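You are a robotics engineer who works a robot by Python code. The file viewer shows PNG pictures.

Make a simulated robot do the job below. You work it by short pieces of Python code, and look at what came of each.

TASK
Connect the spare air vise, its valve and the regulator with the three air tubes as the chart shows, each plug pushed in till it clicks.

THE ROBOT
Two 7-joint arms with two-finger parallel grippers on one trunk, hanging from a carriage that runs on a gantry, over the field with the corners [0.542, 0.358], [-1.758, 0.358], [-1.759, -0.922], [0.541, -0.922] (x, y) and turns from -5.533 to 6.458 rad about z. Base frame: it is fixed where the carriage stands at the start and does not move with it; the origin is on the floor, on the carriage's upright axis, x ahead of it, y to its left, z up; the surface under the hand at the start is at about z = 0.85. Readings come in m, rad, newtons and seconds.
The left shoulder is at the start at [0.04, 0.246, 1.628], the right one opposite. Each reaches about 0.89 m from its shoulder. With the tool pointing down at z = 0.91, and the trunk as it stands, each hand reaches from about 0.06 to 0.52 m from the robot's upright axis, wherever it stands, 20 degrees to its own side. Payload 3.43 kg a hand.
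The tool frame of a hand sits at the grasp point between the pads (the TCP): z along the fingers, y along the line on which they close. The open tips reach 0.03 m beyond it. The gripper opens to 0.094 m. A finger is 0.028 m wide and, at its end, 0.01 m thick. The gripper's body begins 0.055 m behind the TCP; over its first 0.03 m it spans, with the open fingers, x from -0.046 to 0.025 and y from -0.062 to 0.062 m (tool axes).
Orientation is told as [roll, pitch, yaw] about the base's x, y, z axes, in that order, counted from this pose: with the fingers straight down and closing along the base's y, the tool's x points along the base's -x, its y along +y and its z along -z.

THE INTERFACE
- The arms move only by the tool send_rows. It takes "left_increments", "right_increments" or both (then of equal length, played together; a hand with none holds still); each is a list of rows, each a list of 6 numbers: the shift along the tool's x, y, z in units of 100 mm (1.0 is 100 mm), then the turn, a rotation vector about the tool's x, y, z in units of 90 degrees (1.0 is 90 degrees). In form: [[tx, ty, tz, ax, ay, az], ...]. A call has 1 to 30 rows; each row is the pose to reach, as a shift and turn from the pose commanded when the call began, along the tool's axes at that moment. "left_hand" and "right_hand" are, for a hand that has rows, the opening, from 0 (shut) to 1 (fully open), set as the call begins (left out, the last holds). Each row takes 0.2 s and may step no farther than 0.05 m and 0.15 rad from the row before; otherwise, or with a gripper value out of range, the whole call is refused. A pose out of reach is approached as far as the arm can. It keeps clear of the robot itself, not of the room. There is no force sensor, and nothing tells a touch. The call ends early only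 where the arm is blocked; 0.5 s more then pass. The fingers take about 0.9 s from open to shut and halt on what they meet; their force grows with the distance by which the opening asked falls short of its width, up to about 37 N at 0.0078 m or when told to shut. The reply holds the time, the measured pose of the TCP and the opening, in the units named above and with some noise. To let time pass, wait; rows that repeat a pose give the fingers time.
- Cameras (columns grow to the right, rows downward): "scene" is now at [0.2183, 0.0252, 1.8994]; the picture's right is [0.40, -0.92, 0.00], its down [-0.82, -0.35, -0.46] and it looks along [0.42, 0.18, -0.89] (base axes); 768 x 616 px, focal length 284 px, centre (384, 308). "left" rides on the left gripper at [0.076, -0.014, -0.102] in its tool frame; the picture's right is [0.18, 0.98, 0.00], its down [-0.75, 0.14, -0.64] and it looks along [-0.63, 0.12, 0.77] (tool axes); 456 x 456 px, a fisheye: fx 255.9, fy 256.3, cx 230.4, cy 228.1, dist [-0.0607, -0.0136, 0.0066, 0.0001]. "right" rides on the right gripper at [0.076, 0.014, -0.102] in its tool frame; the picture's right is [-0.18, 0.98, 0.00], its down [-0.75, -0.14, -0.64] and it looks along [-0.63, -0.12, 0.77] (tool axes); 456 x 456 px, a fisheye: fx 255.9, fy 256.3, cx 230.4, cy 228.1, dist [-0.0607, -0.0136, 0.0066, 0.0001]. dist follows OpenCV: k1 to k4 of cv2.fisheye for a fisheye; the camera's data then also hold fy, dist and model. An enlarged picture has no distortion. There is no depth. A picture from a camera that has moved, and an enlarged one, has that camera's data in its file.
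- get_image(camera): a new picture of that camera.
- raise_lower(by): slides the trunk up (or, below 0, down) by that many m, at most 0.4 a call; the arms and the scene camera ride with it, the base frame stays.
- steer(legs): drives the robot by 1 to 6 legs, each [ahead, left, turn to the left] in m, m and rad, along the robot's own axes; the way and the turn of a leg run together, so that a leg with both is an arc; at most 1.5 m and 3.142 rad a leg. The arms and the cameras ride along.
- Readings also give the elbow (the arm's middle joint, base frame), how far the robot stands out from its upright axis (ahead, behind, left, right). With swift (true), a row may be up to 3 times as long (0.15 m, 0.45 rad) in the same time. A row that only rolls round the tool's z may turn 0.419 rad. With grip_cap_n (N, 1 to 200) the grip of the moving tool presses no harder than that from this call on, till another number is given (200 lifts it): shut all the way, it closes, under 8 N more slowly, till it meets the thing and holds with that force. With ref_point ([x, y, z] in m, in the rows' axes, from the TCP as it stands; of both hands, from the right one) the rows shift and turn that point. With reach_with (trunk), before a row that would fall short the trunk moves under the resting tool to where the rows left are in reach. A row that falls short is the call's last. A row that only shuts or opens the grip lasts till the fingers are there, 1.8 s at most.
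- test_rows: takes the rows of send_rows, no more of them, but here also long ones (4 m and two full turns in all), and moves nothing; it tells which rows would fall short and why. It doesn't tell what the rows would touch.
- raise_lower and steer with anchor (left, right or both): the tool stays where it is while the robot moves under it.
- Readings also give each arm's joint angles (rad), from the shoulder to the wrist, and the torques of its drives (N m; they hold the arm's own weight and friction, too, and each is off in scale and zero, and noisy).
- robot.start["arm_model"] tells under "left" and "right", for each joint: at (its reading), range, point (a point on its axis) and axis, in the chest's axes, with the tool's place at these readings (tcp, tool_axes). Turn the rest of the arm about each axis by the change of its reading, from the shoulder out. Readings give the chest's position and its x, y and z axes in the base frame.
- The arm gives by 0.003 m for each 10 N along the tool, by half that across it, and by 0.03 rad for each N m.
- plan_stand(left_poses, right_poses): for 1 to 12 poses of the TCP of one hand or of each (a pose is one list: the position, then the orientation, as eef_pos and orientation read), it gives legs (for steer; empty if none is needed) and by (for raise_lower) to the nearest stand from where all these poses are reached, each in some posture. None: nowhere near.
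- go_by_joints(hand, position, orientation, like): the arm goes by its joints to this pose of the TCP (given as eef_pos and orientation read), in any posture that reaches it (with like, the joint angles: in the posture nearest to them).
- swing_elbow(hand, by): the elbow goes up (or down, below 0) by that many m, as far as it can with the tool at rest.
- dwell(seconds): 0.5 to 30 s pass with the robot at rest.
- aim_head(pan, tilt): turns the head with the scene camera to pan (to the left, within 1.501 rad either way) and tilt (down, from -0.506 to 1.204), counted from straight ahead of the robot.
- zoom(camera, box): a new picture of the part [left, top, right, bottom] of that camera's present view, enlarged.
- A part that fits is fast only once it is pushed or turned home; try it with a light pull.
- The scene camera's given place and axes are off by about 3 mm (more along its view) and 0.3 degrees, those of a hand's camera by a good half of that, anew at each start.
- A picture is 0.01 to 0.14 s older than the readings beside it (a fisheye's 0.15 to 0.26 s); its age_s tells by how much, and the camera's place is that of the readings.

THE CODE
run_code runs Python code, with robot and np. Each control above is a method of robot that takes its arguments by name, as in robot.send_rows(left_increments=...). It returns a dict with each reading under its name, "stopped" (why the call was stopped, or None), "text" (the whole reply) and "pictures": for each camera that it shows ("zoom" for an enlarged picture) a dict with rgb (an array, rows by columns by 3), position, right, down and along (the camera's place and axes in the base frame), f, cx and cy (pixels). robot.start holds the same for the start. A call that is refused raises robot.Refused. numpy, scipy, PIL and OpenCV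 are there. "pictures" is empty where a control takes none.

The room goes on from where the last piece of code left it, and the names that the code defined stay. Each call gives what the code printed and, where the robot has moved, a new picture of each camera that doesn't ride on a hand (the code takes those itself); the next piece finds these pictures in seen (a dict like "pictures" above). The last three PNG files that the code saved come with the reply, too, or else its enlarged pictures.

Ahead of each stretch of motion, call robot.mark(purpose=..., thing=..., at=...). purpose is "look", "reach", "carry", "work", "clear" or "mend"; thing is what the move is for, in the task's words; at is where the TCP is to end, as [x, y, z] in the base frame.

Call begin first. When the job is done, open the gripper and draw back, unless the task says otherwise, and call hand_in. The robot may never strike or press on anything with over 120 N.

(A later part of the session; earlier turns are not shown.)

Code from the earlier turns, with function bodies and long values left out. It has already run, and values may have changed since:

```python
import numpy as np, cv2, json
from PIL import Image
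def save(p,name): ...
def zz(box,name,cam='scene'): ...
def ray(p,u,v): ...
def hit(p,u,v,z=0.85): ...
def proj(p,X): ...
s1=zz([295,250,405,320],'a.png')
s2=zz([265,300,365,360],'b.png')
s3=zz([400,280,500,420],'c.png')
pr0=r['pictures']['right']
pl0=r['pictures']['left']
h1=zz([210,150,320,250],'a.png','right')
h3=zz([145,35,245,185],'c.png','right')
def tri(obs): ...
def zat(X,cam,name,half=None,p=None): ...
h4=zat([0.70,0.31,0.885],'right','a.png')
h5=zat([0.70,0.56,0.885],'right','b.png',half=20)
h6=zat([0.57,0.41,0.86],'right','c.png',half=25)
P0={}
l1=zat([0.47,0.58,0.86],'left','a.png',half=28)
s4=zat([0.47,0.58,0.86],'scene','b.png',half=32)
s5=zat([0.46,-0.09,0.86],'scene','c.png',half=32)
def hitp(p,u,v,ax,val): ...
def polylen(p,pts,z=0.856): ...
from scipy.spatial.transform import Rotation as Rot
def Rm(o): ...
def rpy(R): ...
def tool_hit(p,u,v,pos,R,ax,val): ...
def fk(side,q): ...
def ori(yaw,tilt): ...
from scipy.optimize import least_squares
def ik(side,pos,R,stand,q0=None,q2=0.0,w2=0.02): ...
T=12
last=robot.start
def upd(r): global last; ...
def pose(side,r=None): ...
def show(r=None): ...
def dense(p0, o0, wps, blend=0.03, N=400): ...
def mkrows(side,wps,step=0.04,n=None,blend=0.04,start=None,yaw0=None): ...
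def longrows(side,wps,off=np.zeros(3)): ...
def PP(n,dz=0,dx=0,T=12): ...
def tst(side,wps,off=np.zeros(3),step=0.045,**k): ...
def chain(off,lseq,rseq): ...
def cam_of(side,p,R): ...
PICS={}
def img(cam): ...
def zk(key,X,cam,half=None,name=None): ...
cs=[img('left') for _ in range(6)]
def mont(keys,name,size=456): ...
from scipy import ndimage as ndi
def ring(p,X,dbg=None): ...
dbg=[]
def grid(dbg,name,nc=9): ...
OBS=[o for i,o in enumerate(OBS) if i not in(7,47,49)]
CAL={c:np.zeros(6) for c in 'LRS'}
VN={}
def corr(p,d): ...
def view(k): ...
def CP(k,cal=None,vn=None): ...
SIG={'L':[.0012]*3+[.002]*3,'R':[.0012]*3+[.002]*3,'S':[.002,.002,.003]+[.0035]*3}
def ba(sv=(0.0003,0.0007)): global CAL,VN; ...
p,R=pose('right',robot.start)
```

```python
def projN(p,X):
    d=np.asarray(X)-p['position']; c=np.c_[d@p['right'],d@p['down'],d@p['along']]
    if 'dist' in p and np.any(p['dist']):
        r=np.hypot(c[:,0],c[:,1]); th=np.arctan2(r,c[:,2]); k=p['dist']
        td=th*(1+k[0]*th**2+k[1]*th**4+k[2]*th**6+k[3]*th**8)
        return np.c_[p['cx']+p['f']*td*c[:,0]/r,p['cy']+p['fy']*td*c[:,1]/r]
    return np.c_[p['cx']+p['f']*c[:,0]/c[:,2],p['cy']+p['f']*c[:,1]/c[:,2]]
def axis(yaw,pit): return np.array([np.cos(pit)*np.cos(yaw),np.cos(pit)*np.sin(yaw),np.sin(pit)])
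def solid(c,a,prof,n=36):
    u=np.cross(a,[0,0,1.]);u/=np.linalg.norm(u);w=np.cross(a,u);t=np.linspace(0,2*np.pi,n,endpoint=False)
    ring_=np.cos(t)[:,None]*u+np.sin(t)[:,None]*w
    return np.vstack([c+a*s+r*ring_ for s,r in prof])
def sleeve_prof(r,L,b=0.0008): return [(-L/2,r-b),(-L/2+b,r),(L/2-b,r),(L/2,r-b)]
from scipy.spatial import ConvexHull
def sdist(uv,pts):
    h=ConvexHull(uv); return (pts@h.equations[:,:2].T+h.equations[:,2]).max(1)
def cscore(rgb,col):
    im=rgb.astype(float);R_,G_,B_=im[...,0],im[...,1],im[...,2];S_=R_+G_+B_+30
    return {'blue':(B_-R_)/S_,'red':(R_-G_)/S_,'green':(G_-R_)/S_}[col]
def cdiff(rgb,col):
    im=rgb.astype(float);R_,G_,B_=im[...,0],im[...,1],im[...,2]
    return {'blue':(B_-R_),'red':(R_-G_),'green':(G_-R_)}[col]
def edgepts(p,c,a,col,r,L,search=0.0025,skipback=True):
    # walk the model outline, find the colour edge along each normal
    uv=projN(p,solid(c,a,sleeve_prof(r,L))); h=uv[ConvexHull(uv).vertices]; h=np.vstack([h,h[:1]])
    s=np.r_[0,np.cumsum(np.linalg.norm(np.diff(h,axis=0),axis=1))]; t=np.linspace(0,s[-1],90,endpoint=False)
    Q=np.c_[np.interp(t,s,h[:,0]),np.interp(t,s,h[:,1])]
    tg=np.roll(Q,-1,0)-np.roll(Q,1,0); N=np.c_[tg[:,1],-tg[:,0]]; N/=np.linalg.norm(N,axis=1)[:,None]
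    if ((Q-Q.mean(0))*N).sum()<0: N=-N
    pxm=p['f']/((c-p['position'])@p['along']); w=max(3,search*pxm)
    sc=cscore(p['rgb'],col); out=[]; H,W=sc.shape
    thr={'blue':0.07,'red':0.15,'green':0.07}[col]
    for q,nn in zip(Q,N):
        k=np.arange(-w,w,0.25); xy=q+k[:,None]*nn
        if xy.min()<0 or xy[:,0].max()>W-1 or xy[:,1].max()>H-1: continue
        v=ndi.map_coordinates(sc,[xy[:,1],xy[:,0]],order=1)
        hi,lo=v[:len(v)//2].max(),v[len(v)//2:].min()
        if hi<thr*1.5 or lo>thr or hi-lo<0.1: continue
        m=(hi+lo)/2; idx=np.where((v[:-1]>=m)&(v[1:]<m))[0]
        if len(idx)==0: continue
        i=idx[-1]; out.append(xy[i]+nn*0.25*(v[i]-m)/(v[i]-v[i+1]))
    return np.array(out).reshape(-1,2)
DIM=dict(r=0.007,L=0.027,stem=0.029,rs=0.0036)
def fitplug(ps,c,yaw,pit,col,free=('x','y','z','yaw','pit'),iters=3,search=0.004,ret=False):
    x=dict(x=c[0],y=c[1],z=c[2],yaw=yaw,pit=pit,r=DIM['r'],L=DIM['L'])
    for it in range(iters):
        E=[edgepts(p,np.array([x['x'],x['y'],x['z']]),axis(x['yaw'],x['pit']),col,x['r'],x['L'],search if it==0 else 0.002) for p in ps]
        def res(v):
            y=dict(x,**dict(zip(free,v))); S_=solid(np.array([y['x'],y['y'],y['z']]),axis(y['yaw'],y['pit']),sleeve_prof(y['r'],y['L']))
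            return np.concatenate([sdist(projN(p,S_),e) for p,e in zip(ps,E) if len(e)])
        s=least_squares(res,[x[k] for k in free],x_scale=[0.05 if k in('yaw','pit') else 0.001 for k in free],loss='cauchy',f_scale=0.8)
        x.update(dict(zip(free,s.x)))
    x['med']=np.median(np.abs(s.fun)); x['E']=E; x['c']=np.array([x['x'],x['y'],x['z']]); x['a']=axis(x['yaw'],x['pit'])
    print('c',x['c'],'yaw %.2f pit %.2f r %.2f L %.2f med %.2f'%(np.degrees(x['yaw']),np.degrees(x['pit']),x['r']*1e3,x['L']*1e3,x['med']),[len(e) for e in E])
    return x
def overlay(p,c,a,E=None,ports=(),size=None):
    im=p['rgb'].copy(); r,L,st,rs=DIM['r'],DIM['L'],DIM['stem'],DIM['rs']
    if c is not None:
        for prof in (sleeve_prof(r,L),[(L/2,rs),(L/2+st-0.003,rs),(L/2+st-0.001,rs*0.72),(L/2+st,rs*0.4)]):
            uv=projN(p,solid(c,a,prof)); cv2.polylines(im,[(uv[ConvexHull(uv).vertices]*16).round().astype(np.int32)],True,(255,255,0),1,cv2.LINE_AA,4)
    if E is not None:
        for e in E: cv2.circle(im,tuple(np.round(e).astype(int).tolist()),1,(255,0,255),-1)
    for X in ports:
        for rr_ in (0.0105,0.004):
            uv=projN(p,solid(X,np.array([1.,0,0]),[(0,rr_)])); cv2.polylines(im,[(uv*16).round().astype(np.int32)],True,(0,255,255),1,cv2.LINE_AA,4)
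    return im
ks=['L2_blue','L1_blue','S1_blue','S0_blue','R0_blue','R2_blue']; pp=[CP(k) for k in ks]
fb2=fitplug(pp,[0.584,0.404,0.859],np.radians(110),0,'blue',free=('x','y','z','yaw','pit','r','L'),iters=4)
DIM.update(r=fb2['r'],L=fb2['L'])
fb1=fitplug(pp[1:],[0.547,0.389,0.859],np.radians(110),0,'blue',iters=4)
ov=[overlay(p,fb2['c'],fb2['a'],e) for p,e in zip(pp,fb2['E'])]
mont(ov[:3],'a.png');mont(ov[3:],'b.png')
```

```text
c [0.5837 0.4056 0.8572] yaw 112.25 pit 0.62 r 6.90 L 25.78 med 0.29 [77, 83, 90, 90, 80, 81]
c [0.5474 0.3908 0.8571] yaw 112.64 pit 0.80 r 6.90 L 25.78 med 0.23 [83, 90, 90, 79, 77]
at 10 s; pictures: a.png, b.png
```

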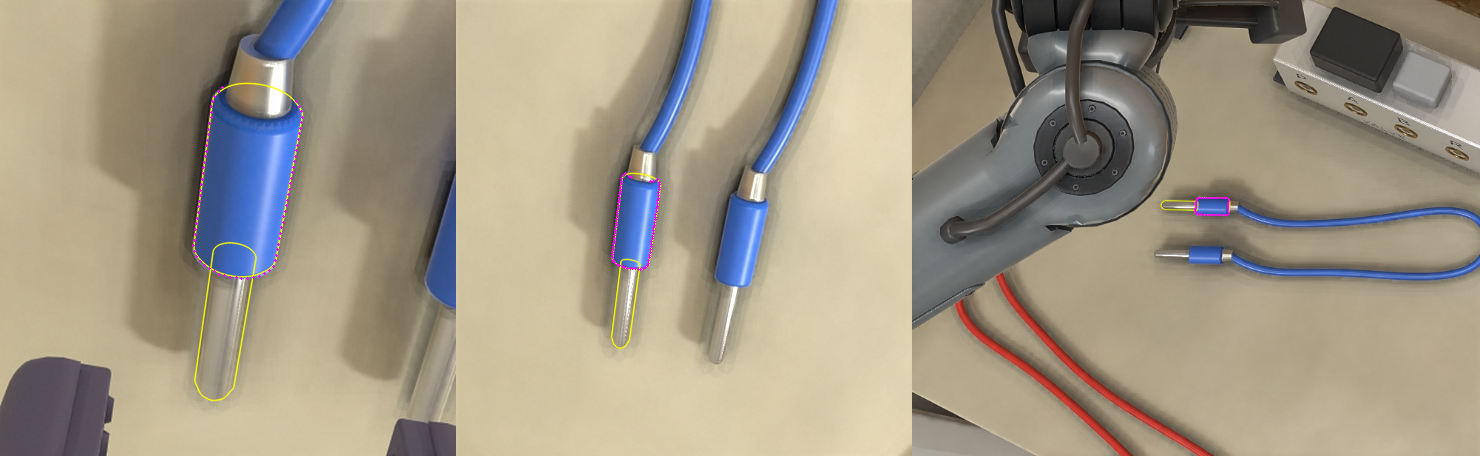

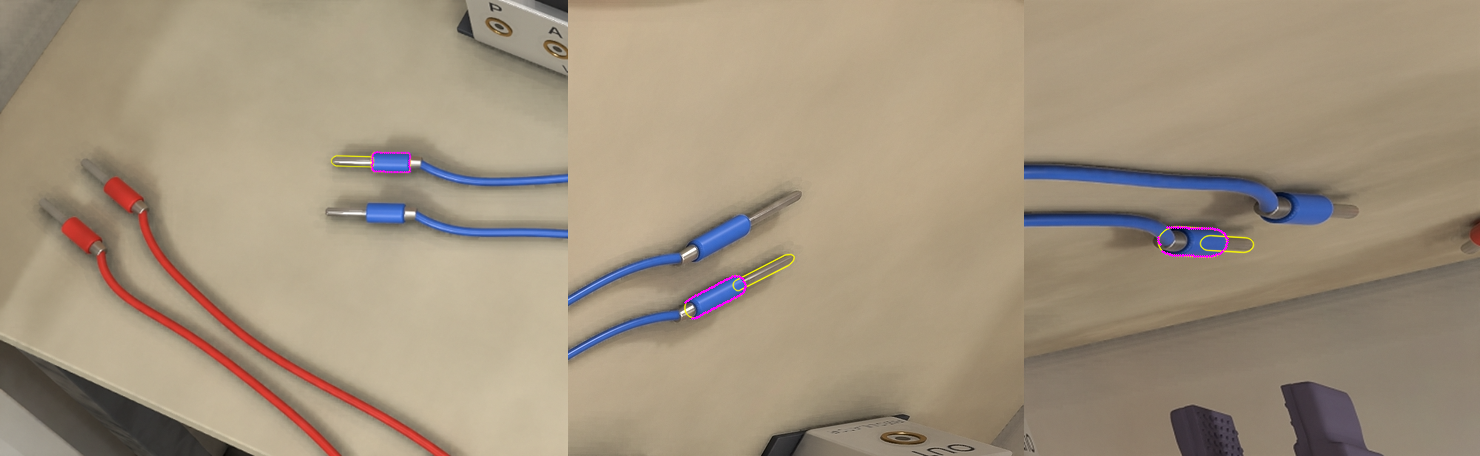

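```python
DIM.update(r=0.00695,L=0.0259,rs=0.0037)
def orth(M):
    U,_,Vt=np.linalg.svd(M); return U@Vt
MOUNT={'left':[],'right':[]}
def addmount(side,pic,r=None):
    p,R=pose(side,r); B=orth(np.array([pic['right'],pic['down'],pic['along']]).T)
    MOUNT[side].append((R.T@(pic['position']-p),R.T@B))
addmount('left',pl0,robot.start);addmount('left',PICS['L2']);addmount('right',pr0,robot.start);addmount('right',PICS['R2'])
def mount(side):
    return np.mean([m[0] for m in MOUNT[side]],0),orth(np.mean([m[1] for m in MOUNT[side]],0))
def tcp_cam(side,pic):
    t,M=mount(side); B=orth(np.array([pic['right'],pic['down'],pic['along']]).T); R=B@M.T
    return pic['position']-R@t,R
print(mount('left'),mount('right'))
def drawfing(im,pc,p,R,w,zt=0.027):
    for sg in(1,-1):
        V=np.array([[x,sg*y,z_] for x in(-.014,.014) for y in(w/2,w/2+.01) for z_ in(0,zt)])
        uv=projN(pc,p+V@R.T)
        for i in range(8):
            for j in range(i):
                if bin(i^j).count('1')==1: cv2.line(im,tuple((uv[i]*16).round().astype(int).tolist()),tuple((uv[j]*16).round().astype(int).tolist()),(0,255,0),1,cv2.LINE_AA,4)
    return im
p,R=tcp_cam('left',PICS['L2']); print(p,np.degrees(rpy(R)))
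zk('R2_f',p+R@[0,0,0.015],'right',half=14); zk('L2_f',p+R@[0,0,0.015],'left',half=70)
mont([drawfing(PICS[k]['rgb'].copy(),CP(k),p,R,0.0305) for k in('R2_f','L2_f')]+['L2_f'],'a.png')
```

```text
(array([ 0.0762, -0.014 , -0.1028]), array([[ 0.1839, -0.7542, -0.6304],
       [ 0.983 ,  0.1404,  0.1187],
       [-0.001 , -0.6415,  0.7672]])) (array([ 0.0746,  0.0141, -0.1042]), array([[-0.183 , -0.755 , -0.6297],
       [ 0.9831, -0.1403, -0.1175],
       [ 0.0004, -0.6405,  0.7679]]))
[0.5884 0.3923 0.9645] [ -0.1117 -11.953  109.9371]
at 10 s; pictures: a.png
```

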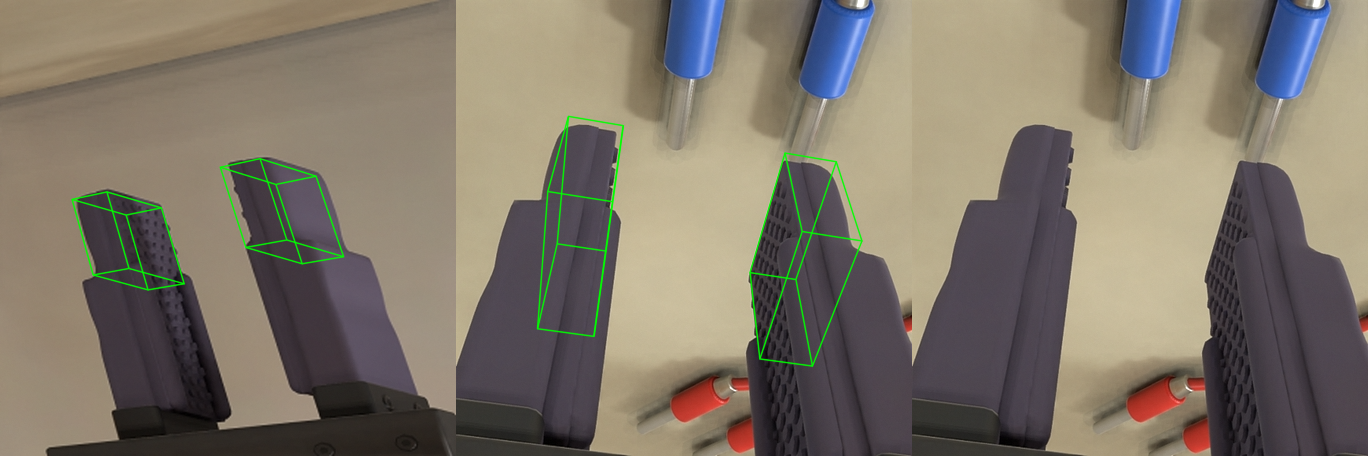

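```python
def cur(side):
    return tcp_cam(side,img(side))
def go(side,wps,hand=None,step=0.04,n=None,blend=0.04,yaw0=None,start=None,test=True,extra=None,**kw):
    st=start or cur(side)
    rows=mkrows(side,wps,step=step,n=n,blend=blend,start=st,yaw0=yaw0)
    a={side+'_increments':rows}
    if extra: a.update(extra(len(rows)))
    if test:
        t=robot.test_rows(**{k:v for k,v in a.items() if 'incr' in k})['text']
        if not t.startswith('every'): print('NOT MOVED:',t); return None
    if hand is not None: a[side+'_hand']=hand
    r=upd(robot.send_rows(**a,**kw)); pic=img(side); addmount(side,pic)
    p,R=tcp_cam(side,pic)
    print('t',r['time'],'rows',len(rows),'stopped',r['stopped'],'tcp',p,np.degrees(rpy(R)).round(2),'err mm',((p-wps[-1][0])*1e3).round(2),'w',r[side+'_width'],'elb',r[side+'_elbow'],'q',r[side+'_joint angles'])
    return r
def grasp_pose(f,ahead=0.010):
    yaw=f['yaw']; return np.r_[f['c'][:2]-ahead*np.array([np.cos(yaw),np.sin(yaw)]),0.881],ori(np.degrees(yaw),T)
gp=grasp_pose(fb2); print(gp)
robot.mark(purpose='reach',thing='blue tube plug',at=gp[0].tolist())
go('left',[(gp[0]+[0,0,0.03],gp[1]),gp],step=0.022,blend=0.02)
zk('L3_blue',fb2['c']+0.008*fb2['a'],'left',half=50); zk('R3_blue',fb2['c'],'right',half=14)
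p,R=cur('left')
mont([overlay(CP('L3_blue'),fb2['c'],fb2['a']),drawfing(overlay(CP('R3_blue',vn={'R3':VN['R2']}),fb2['c'],fb2['a']),CP('R3_blue'),p,R,0.0305),'R3_blue'],'a.png')
```

```text
(array([0.5875, 0.3963, 0.881 ]), [0.0, np.float64(-0.20943951023931956), np.float64(1.959202357368663)])
t 11.1 rows 6 stopped None tcp [0.5887 0.3981 0.8824] [  0.12 -11.98 112.06] err mm [1.24 1.72 1.36] w 0.0304 elb [0.277, 0.392, 1.105] q [-0.112, 0.316, -0.288, 1.698, 1.047, -1.698, 1.216]
at 11 s; pictures: scene, a.png
```

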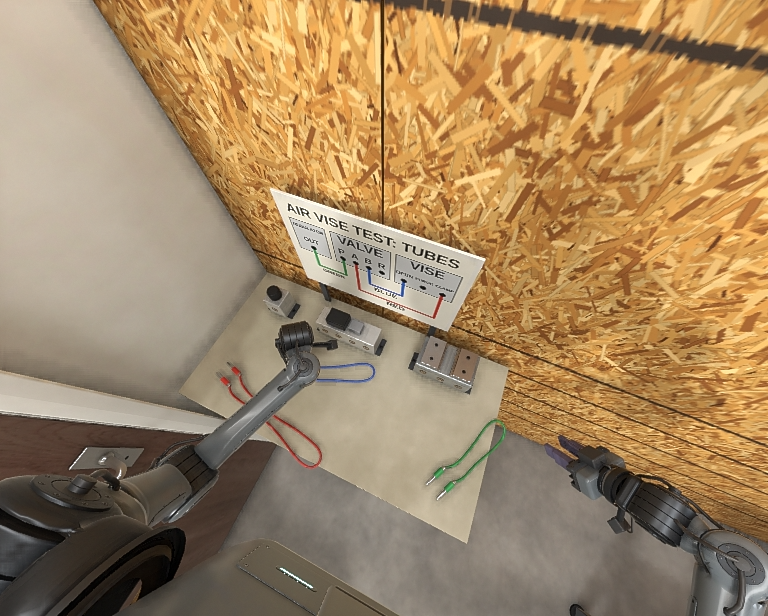

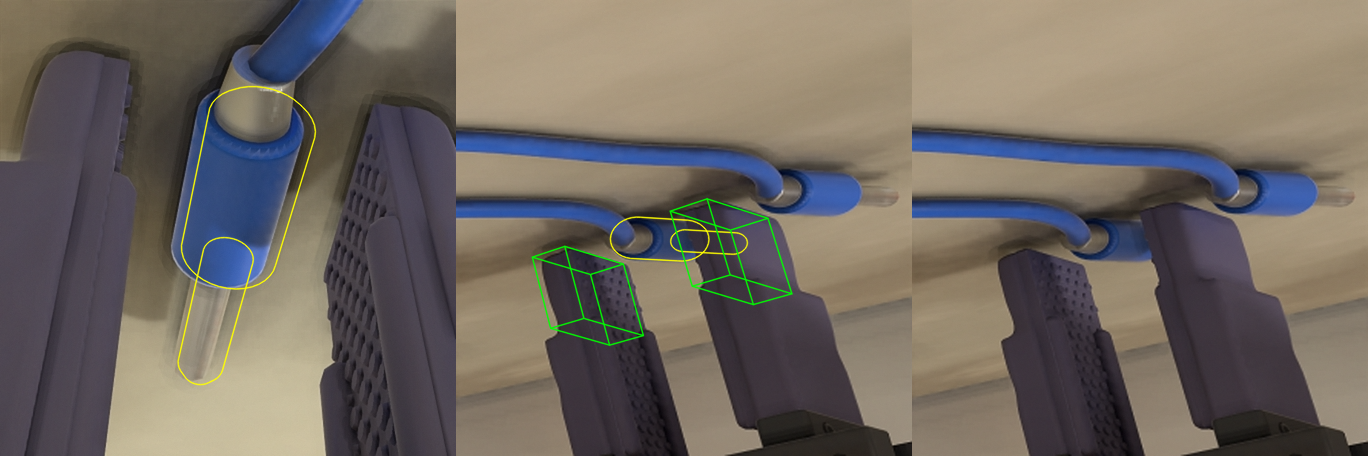

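```python
print(PICS['L3_blue']['position'],PICS['L3_blue']['age_s'])
for i in range(3):
    c=img('left'); print(c['position'],c['along'],c['age_s'])
r=robot.test_rows(left_increments=[[0,0,0,0,0,0]]); print(r.keys())
print(last['left_eef_pos'],last['left_orientation'])
for m in MOUNT['left']: print(m[0],np.degrees(Rot.from_matrix(m[1]@mount('left')[1].T).as_rotvec()))
zk('L4_blue',fb2['c']+0.008*fb2['a'],'left',half=50)
f=fitplug([CP('L4_blue')],fb2['c'],fb2['yaw'],0,'blue',free=('x','y','z','yaw'))
f_=fitplug([CP('L3_blue')],fb2['c'],fb2['yaw'],0,'blue',free=('x','y','z','yaw'))
mont([overlay(CP('L4_blue'),fb2['c'],fb2['a']),overlay(CP('L4_blue'),f['c'],f['a'],f['E'][0])],'a.png')
```

```text
[0.6378 0.3149 0.967 ] 0.182
[0.6378 0.3149 0.967 ] [-0.4029  0.6741 -0.619 ] 0.182
[0.6378 0.3149 0.967 ] [-0.4029  0.6741 -0.619 ] 0.182
[0.6378 0.3149 0.967 ] [-0.4029  0.6741 -0.619 ] 0.182
dict_keys(['stopped', 'text', 'every row is in reach', 'pictures'])
[0.5888, 0.3973, 0.8824] [0.004, -0.208, 1.954]
[ 0.077  -0.0142 -0.1027] [-0.044  -0.0483  0.0369]
[ 0.0753 -0.0138 -0.1028] [-0.0441  0.1101  0.0631]
[ 0.0752 -0.0142 -0.1024] [ 0.0881 -0.0618 -0.1   ]
c [0.5841 0.4078 0.8555] yaw 112.44 pit 0.00 r 6.95 L 25.90 med 0.43 [76]
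c [0.5841 0.4078 0.8556] yaw 112.41 pit 0.00 r 6.95 L 25.90 med 0.44 [76]
at 11 s; pictures: scene, a.png
```

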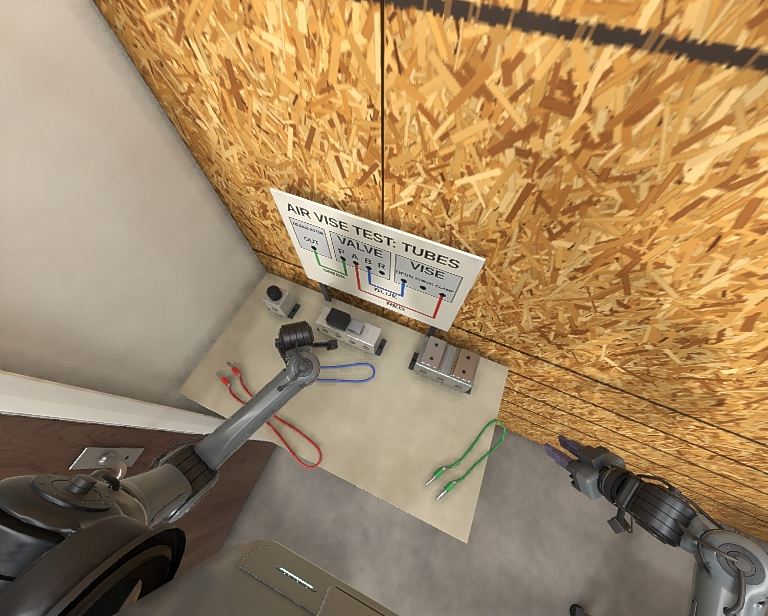

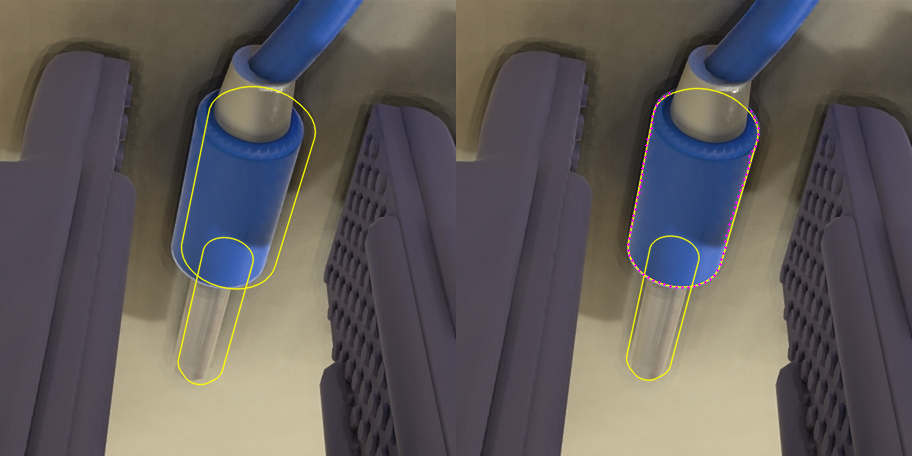

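```python
def nudge(side,d,n=1,hold=0,hand=None,drot=None,**kw):
    p,R=cur(side); v=R.T@np.array(d)*10
    w=np.zeros(3) if drot is None else R.T@np.array(drot)/(np.pi/2)
    rows=[(np.r_[v,w]*(i+1)/n).tolist() for i in range(n)]; rows+=[rows[-1]]*hold
    a={side+'_increments':rows}
    if hand is not None: a[side+'_hand']=hand
    r=upd(robot.send_rows(**a,**kw)); pic=img(side); addmount(side,pic); p2,R2=tcp_cam(side,pic)
    print('t',r['time'],'stopped',r['stopped'],'tcp',p2,np.degrees(rpy(R2)).round(2),'moved',((p2-p)*1e3).round(2),'eef',r[side+'_eef_pos'],'w',r[side+'_width'],'tq',r[side+'_joint torques'])
    return r
robot.mark(purpose='reach',thing='blue tube plug',at=gp[0].tolist())
nudge('left',[0,-0.0005,-0.001],n=1,hold=4,hand=0.0)
zk('L5_blue',fb2['c']+0.008*fb2['a'],'left',half=50); zk('R5_blue',fb2['c'],'right',half=14)
f=fitplug([CP('L5_blue')],fb2['c'],fb2['yaw'],0,'blue',free=('x','y','z','yaw'))
p,R=cur('left')
mont([overlay(CP('L5_blue'),f['c'],f['a'],f['E'][0]),'L5_blue',drawfing(overlay(CP('R5_blue',vn={'R5':VN['R2']}),fb2['c'],fb2['a']),CP('R5_blue'),p,R,0.0135)],'a.png')
```

```text
t 12.2 stopped None tcp [0.59   0.3975 0.8814] [  0.06 -11.97 111.9 ] moved [ 1.34 -0.56 -0.95] eef [0.588, 0.3976, 0.8818] w 0.0125 tq [4.47, 3.54, 1.7, 7.05, 0.22, -0.13, 0.08]
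c [0.5788 0.4164 0.8448] yaw 119.80 pit 0.00 r 6.95 L 25.90 med 2.82 [49]
at 12 s; pictures: scene, a.png
```

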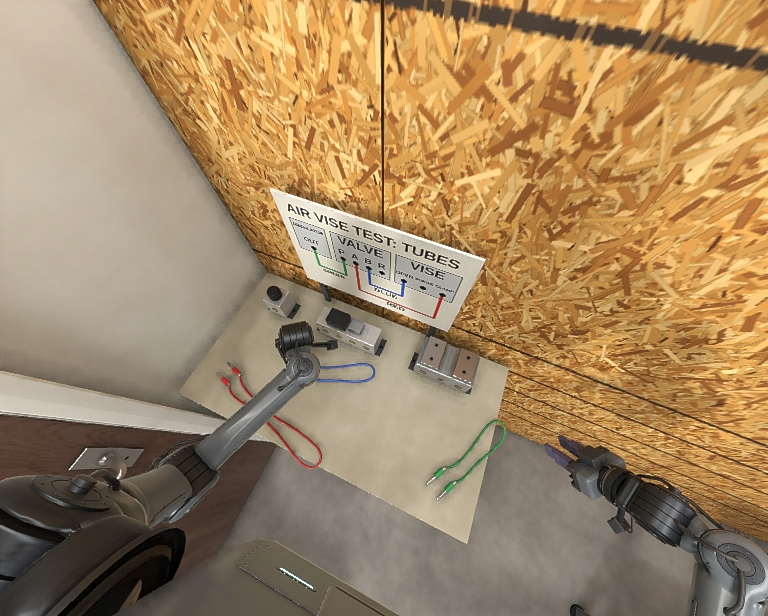

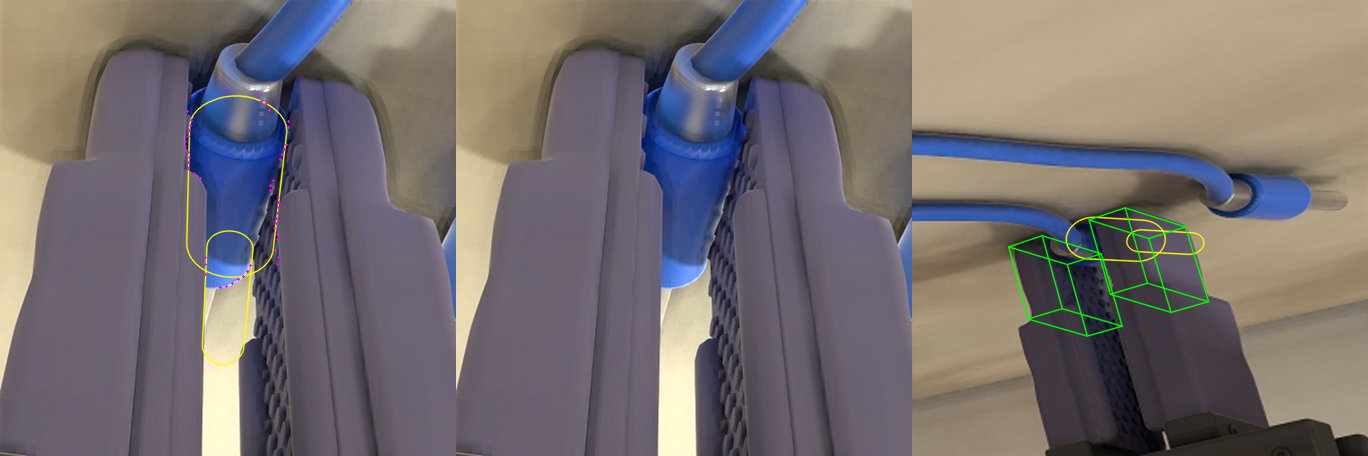

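```python
TIP=0.0515; DZ=0.0243
def pre(n,gap=0.008): return np.array([P0[n][0]-gap-TIP,P0[n][1],0.896+DZ])
tgt=pre('B'); robot.mark(purpose='carry',thing='blue tube plug to valve port B',at=tgt.tolist())
p,R=cur('left')
go('left',[(p+[0,-0.005,0.045],ori(105,T)),(np.array([0.605,0.285,0.925]),ori(5,T)),(tgt,ori(0,T))],step=0.036,blend=0.04)
def look(n,key,sh=16,rh=10):
    X=P0[n]+[-0.012,0,0]
    zk('S%s_%s'%(key,n),X,'scene',half=sh); zk('R%s_%s'%(key,n),X,'right',half=rh); zk('L%s_%s'%(key,n),P0[n]+[-0.02,0,0],'left',half=45)
    return ['%s%s_%s'%(c,key,n) for c in 'SRL']
ks=look('B','6',sh=24,rh=14); mont(ks,'a.png',size=600)
```

```text
t 17.0 rows 21 stopped None tcp [0.6346 0.2783 0.9199] [  0.24 -11.83   0.21] err mm [-1.4  -1.18 -0.38] w 0.0125 elb [0.2369, 0.3046, 1.0943] q [-0.227, 0.035, -0.11, 1.922, 0.227, -1.485, -0.106]
at 17 s; pictures: scene, a.png
```

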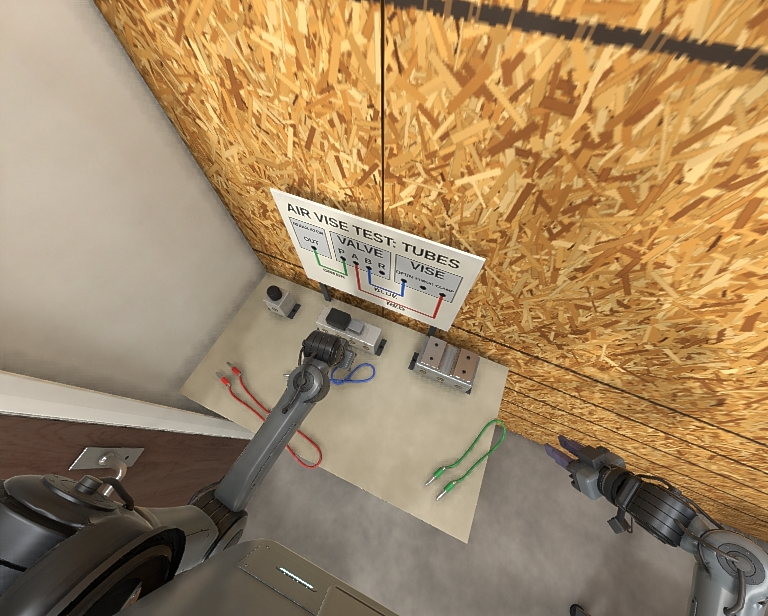

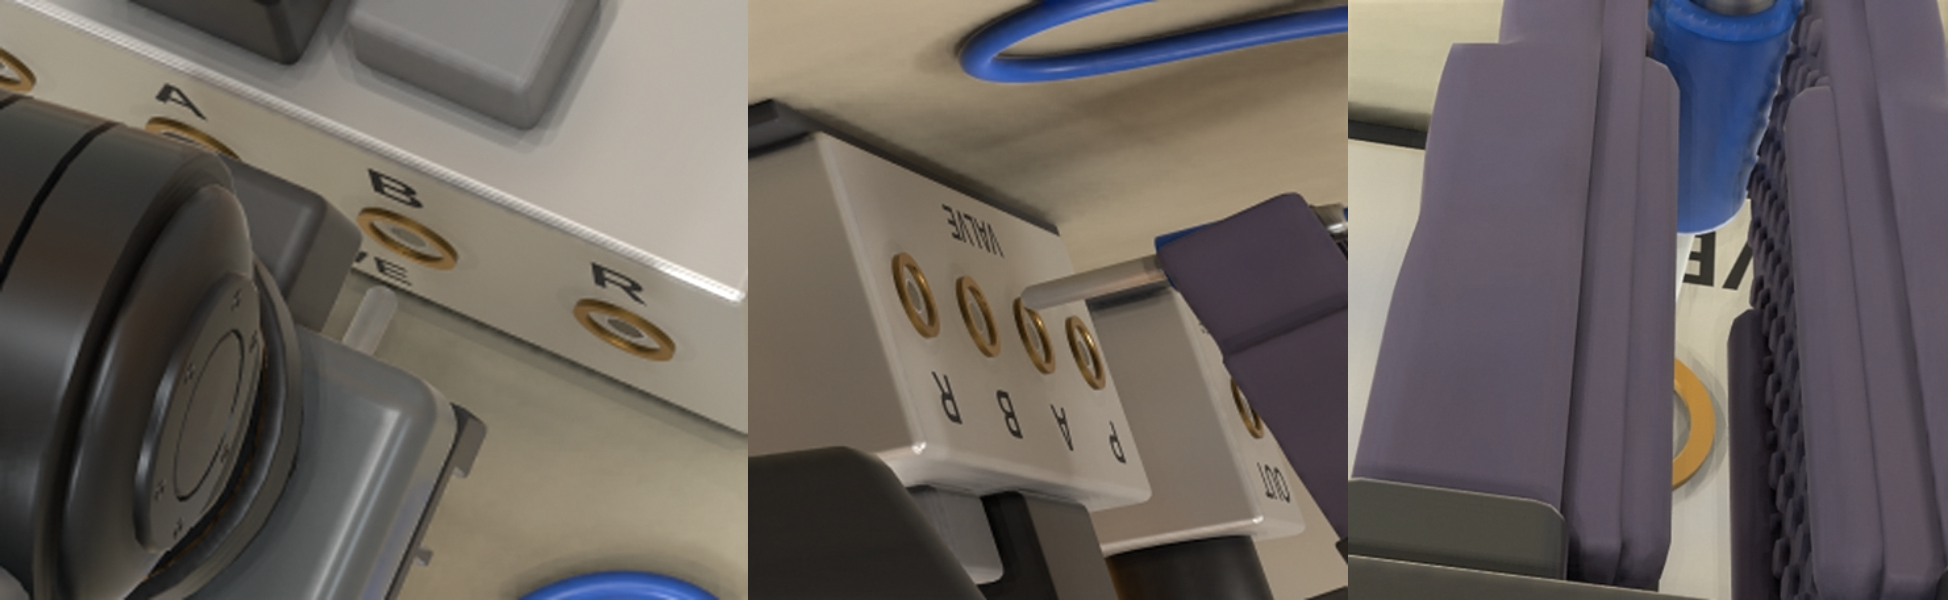

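```python
def locked(k,names,verbose=True):
    # camera re-aimed on the rings seen in this very picture
    p=CP(k); obs=[(n,ring(p,P0[n])) for n in names]; obs=[o for o in obs if o[1] is not None]
    def res(v):
        q=corr(p,np.r_[0,0,0,v]); return np.r_[np.concatenate([proj(q,P0[n])-c for n,c in obs]),v[2]/0.002]
    s=least_squares(res,np.zeros(3),x_scale=1e-3)
    if verbose: print(k,'aim',(s.x*1e3).round(2),'res',s.fun.round(2))
    return corr(p,np.r_[0,0,0,s.x])
def crop(p,X,half_m,size=640):
    # sub-picture around X as a camera of its own
    uv=proj(p,X); pxm=p['f']/((X-p['position'])@p['along']); h=half_m*pxm; sc=size/(2*h)
    M=np.array([[sc,0,size/2-sc*uv[0]],[0,sc,size/2-sc*uv[1]]])
    im=cv2.warpAffine(p['rgb'],M,(size,size),flags=cv2.INTER_CUBIC)
    return dict(p,rgb=im,f=p['f']*sc,cx=p['cx']*sc+M[0,2],cy=p['cy']*sc+M[1,2])
def stemov(p,tip,a=np.array([1.,0,0]),port=None,enh=True):
    q=dict(p)
    if enh:
        im=p['rgb'].astype(float); lo,hi=np.percentile(im,3),np.percentile(im,99.5); q['rgb']=np.clip((im-lo)/(hi-lo)*255,0,255).astype(np.uint8)
    if tip is None: return q['rgb']
    return overlay(q,tip-a*(DIM['stem']+DIM['L']/2),a,ports=[] if port is None else [port])
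cS=crop(locked('S6_B',['B','R']),P0['B']+[-0.014,0,0],0.026); cR=crop(locked('R6_B',['B','R','P']),P0['B']+[-0.02,0,0],0.028)
tip0=P0['B']+[-0.0095,0,0]
Image.fromarray(np.vstack([np.hstack([stemov(c,None),stemov(c,tip0,port=P0['B'])]) for c in(cS,cR)])).save('a.png')
```

```text
S6_B aim [ 0.27 -0.47  0.04] res [-0.08 -0.08  0.08  0.07  0.02]
R6_B aim [ 0.62 -0.37 -0.08] res [ 0.22  0.04 -0.28  0.07  0.05 -0.11 -0.04]
at 17 s; pictures: a.png
```

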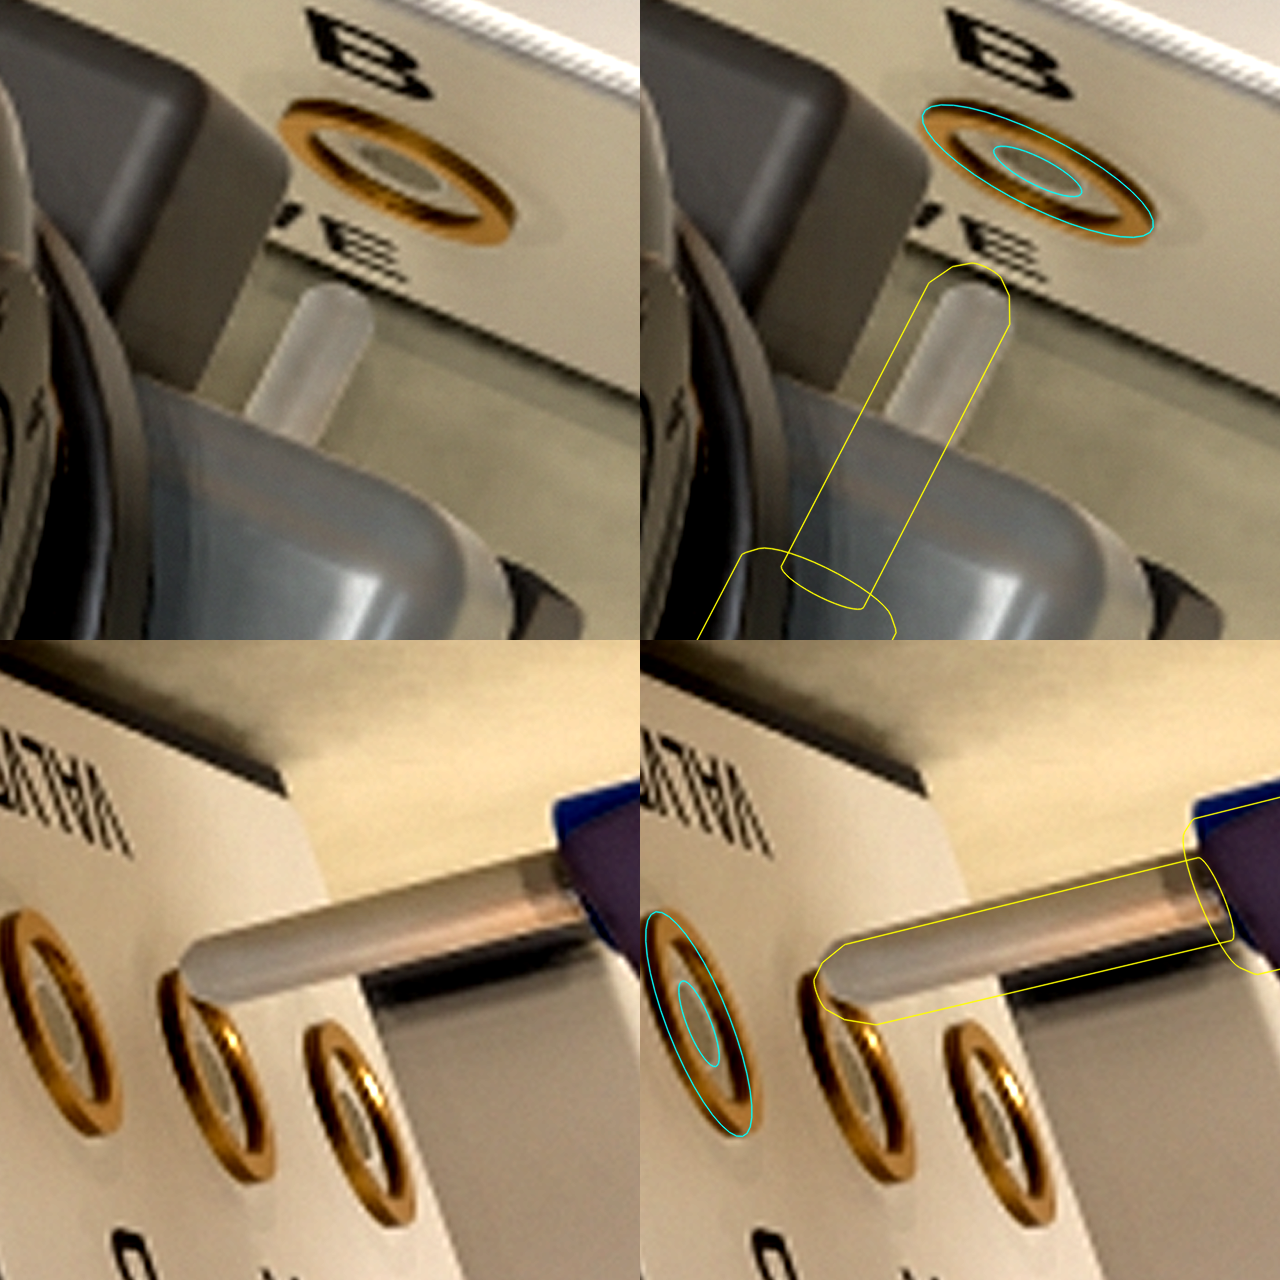

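```python
DIM['rs']=0.00325
def stem_prof(back): 
    rs=DIM['rs']; return [(-back,rs)]+[(-rs+rs*np.sin(t),rs*np.cos(t)+1e-6) for t in np.linspace(0,np.pi/2,8)]
def outline(p,tip,a,back,n=70):
    uv=projN(p,solid(tip,a,stem_prof(back+0.01))); h=uv[ConvexHull(uv).vertices]; h=np.vstack([h,h[:1]])
    s=np.r_[0,np.cumsum(np.linalg.norm(np.diff(h,axis=0),axis=1))]; t=np.linspace(0,s[-1],400,endpoint=False)
    Q=np.c_[np.interp(t,s,h[:,0]),np.interp(t,s,h[:,1])]
    tg=np.roll(Q,-1,0)-np.roll(Q,1,0); N=np.c_[tg[:,1],-tg[:,0]]; N/=np.linalg.norm(N,axis=1)[:,None]
    u0,u1=proj(p,tip),proj(p,tip-a*back); d=(u1-u0); k=((Q-u0)@d)/(d@d)<1
    return Q[k],N[k]
from scipy.optimize import minimize
def fitstem(cs,backs,tip,yaw=0.,pit=0.,sig=(5,2.5)):
    x=np.r_[np.array(tip)*1e3,np.degrees(yaw),np.degrees(pit)]
    for sg in sig:
        G=[[ndi.gaussian_filter(c['rgb'].astype(float),(sg,sg,0),order=o) for o in((0,1,0),(1,0,0))] for c in cs]
        def sc(x):
            a=axis(np.radians(x[3]),np.radians(x[4])); tot=0
            for c,b,(gx,gy) in zip(cs,backs,G):
                Q,N=outline(c,x[:3]/1e3,a,b)
                g=np.array([ndi.map_coordinates(gx[...,k],Q.T[::-1],order=1)*N[:,0]+ndi.map_coordinates(gy[...,k],Q.T[::-1],order=1)*N[:,1] for k in range(3)])
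                tot+=np.mean(np.sqrt(np.linalg.norm(g,axis=0)*sg))
            return -tot+0.004*(x[3]-np.degrees(yaw))**2
        x=minimize(sc,x,method='Nelder-Mead',options=dict(initial_simplex=np.vstack([x,x+np.diag([.4,.4,.4,1,1])]),xatol=0.02,fatol=1e-4)).x
    return x[:3]/1e3,axis(np.radians(x[3]),np.radians(x[4])),x[3:]
def stemshow(cs,backs,tip,a,port,name='a.png'):
    out=[]
    for c,b in zip(cs,backs):
        im=stemov(c,None).copy(); Q,_=outline(c,tip,a,b)
        for q in Q[::3]: cv2.circle(im,tuple((q*16).round().astype(int).tolist()),16,(0,255,0),-1,cv2.LINE_AA,4)
        uv=projN(c,[port,port-[0.04,0,0]]); cv2.line(im,tuple((uv[0]*16).round().astype(int).tolist()),tuple((uv[1]*16).round().astype(int).tolist()),(255,0,0),1,cv2.LINE_AA,4)
        out.append(im)
    Image.fromarray(np.hstack(out)).save(name)
X,e=tri([(cS,337,320),(cR,216,332)]); print((X-P0['B'])*1e3,e)
tip,a,ang=fitstem([cS,cR],[0.012,0.026],X+[0.00325,0,0]); print((tip-P0['B'])*1e3,ang)
stemshow([cS,cR],[0.012,0.026],tip,a,P0['B'])
```

```text
[-12.9376  -1.0406  -0.9769] [0.23, 0.23]
[-9.1874 -0.805  -0.9228] [0.3654 0.6134]
at 17 s; pictures: a.png
```

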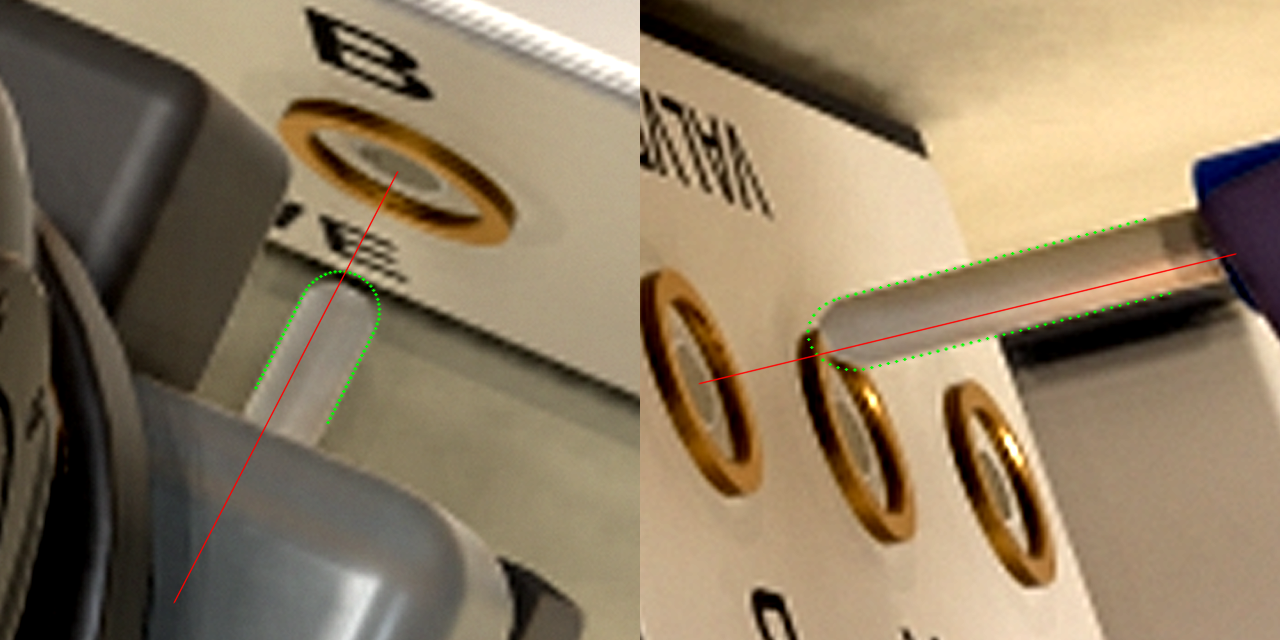

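```python
def jac(side,r):
    q=np.array(r[side+'_joint angles']); p,R,_=fk(side,q); J=np.zeros((6,7))
    for i in range(7):
        d=q.copy(); d[i]+=1e-5; p2,R2,_=fk(side,d); J[:3,i]=(p2-p)/1e-5; J[3:,i]=Rot.from_matrix(R2@R.T).as_rotvec()/1e-5
    return J,p
def force(side,r,r0,lever=(0.03,0,-0.024)):
    J,p=jac(side,r); dt=np.array(r[side+'_joint torques'])-np.array(r0[side+'_joint torques'])
    Jp=J[:3]+np.cross(J[3:].T,lever).T; w=1/np.array([1,1,.6,.6,.15,.15,.1])
    return np.linalg.lstsq(Jp.T*w[:,None],dt*w,rcond=None)[0]
def seq(side,ds,hand=None,drot=None,**kw):
    # rows given as base-frame offsets (m) from the commanded pose
    p,R=cur(side); w=np.zeros(3) if drot is None else R.T@np.array(drot)/(np.pi/2)
    a={side+'_increments':[np.r_[R.T@np.array(d)*10,w*min(1,(i+1)/2)].tolist() for i,d in enumerate(ds)]}
    if hand is not None: a[side+'_hand']=hand
    r0=last; r=upd(robot.send_rows(**a,**kw)); pic=img(side); addmount(side,pic); p2,R2=tcp_cam(side,pic)
    print('t',r['time'],'stopped',r['stopped'],'tcp',p2,np.degrees(rpy(R2)).round(2),'moved',((p2-p)*1e3).round(1),'eef',r[side+'_eef_pos'],'w',r[side+'_width'],'tq',r[side+'_joint torques'],'F',force(side,r,REF).round(1))
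    return r
REF=last; print(REF['left_joint torques'])
robot.mark(purpose='work',thing='blue tube plug into valve port B',at=(pre('B')+[0.037,0,0]).tolist())
cy,cz=0.0009,0.001
seq('left',[[0.003,cy,cz],[0.006,cy,cz],[0.010,cy,cz],[0.014,cy,cz],[0.017,cy,cz],[0.017,cy,cz]])
ks=look('B','7',sh=24,rh=14); mont(ks,'a.png',size=600)
```

```text
[4.5, -0.42, 0.02, 9.45, 0.09, 0.19, 0.13]
t 18.5 stopped None tcp [0.6518 0.2809 0.9196] [  0.01 -11.91   0.16] moved [17.2  2.6 -0.3] eef [0.6515, 0.2799, 0.919] w 0.0125 tq [5.03, 0.32, 0.76, 9.54, 0.1, 0.22, 0.09] F [0.  0.8 0.4]
at 18 s; pictures: scene, a.png
```

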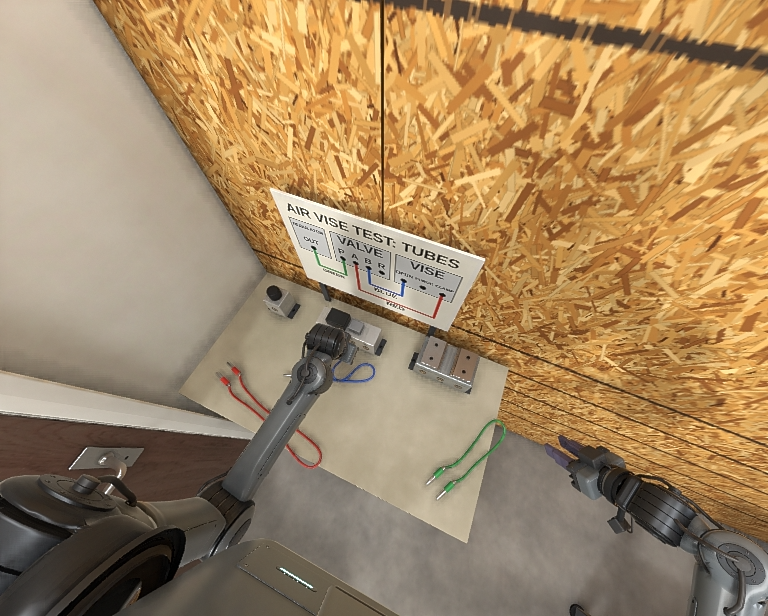

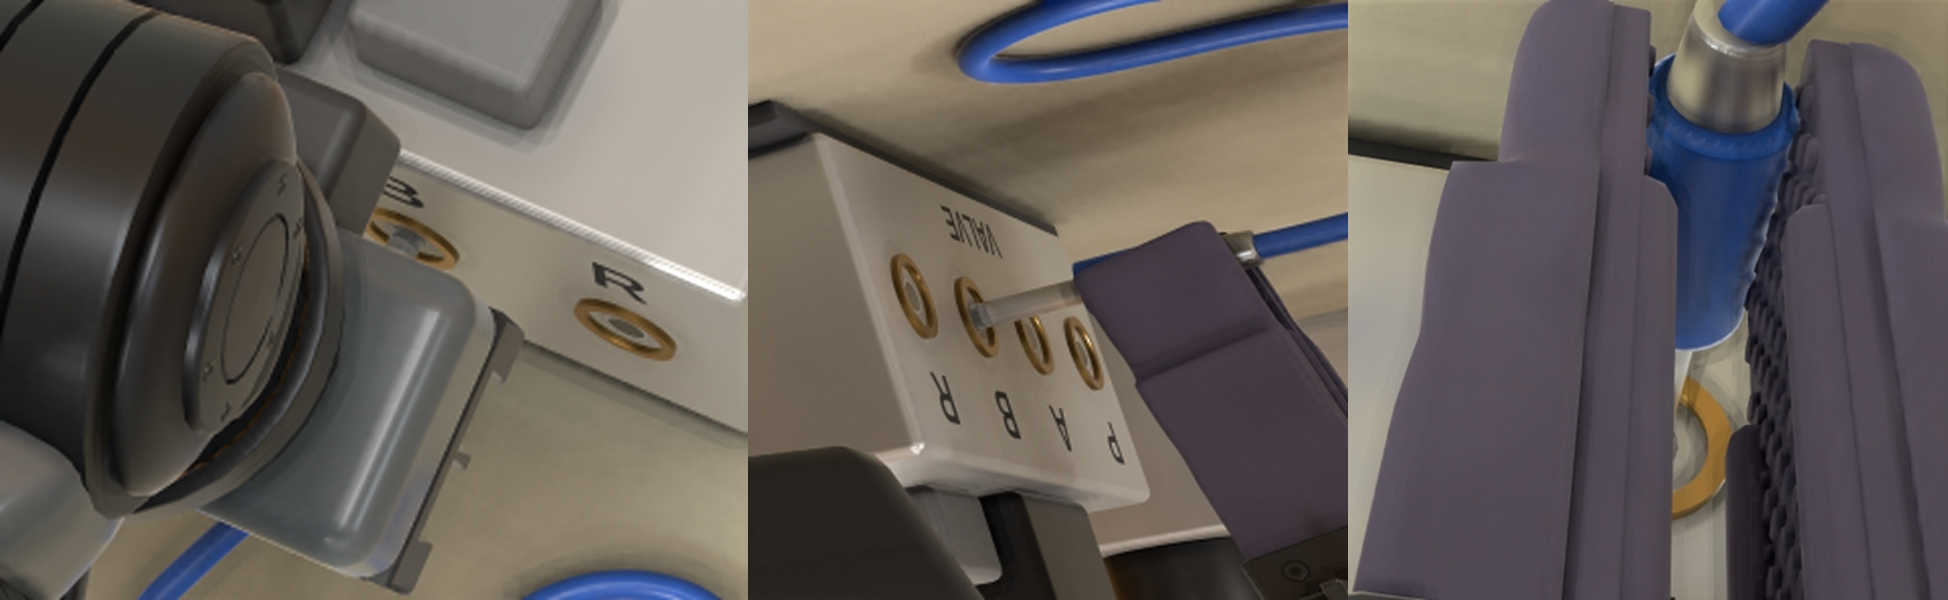

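```python
seq('left',[[0.004,0,0],[0.009,0,0],[0.014,0,0],[0.017,0,0],[0.019,0,0],[0.019,0,0]])
def side(n,key,refs,gap=None,name='a.png'):
    k='R%s_%s'%(key,n); zk(k,P0[n]+[-0.012,0,0],'right',half=14 if P0[n][1]>0.15 else 24)
    c=crop(locked(k,refs),P0[n]+[-0.014,0,0],0.028); im=stemov(c,None).copy()
    for g in range(0,9,2):   # marks for the sleeve's lower front edge at 0..8 mm from the ring's mid-plane
        uv=projN(c,[P0[n]+[-g/1e3,0,-0.007],P0[n]+[-g/1e3,0,-0.012]]); cv2.line(im,tuple(uv[0].round().astype(int).tolist()),tuple(uv[1].round().astype(int).tolist()),(0,255,0) if g else (255,0,0),1,cv2.LINE_AA)
    if gap is not None: im=overlay(dict(c,rgb=im),P0[n]-[gap+DIM['L']/2,0,0],np.array([1.,0,0]))
    return im
im=side('B','8',['R']); zk('L8_B',P0['B']+[-0.012,0,0],'left',half=45); mont([im,'L8_B'],'a.png',size=640)
```

```text
t 19.7 stopped None tcp [0.665  0.2795 0.9195] [  0.06 -11.6    0.16] moved [13.2 -1.4 -0.1] eef [0.6644, 0.2796, 0.9197] w 0.0125 tq [7.99, 0.7, 0.49, 8.22, 0.12, 1.9, 0.15] F [10.6  1.  -7.1]
R8_B aim [-1.14 -1.09  0.  ] res [0. 0. 0.]
at 20 s; pictures: scene, a.png
```

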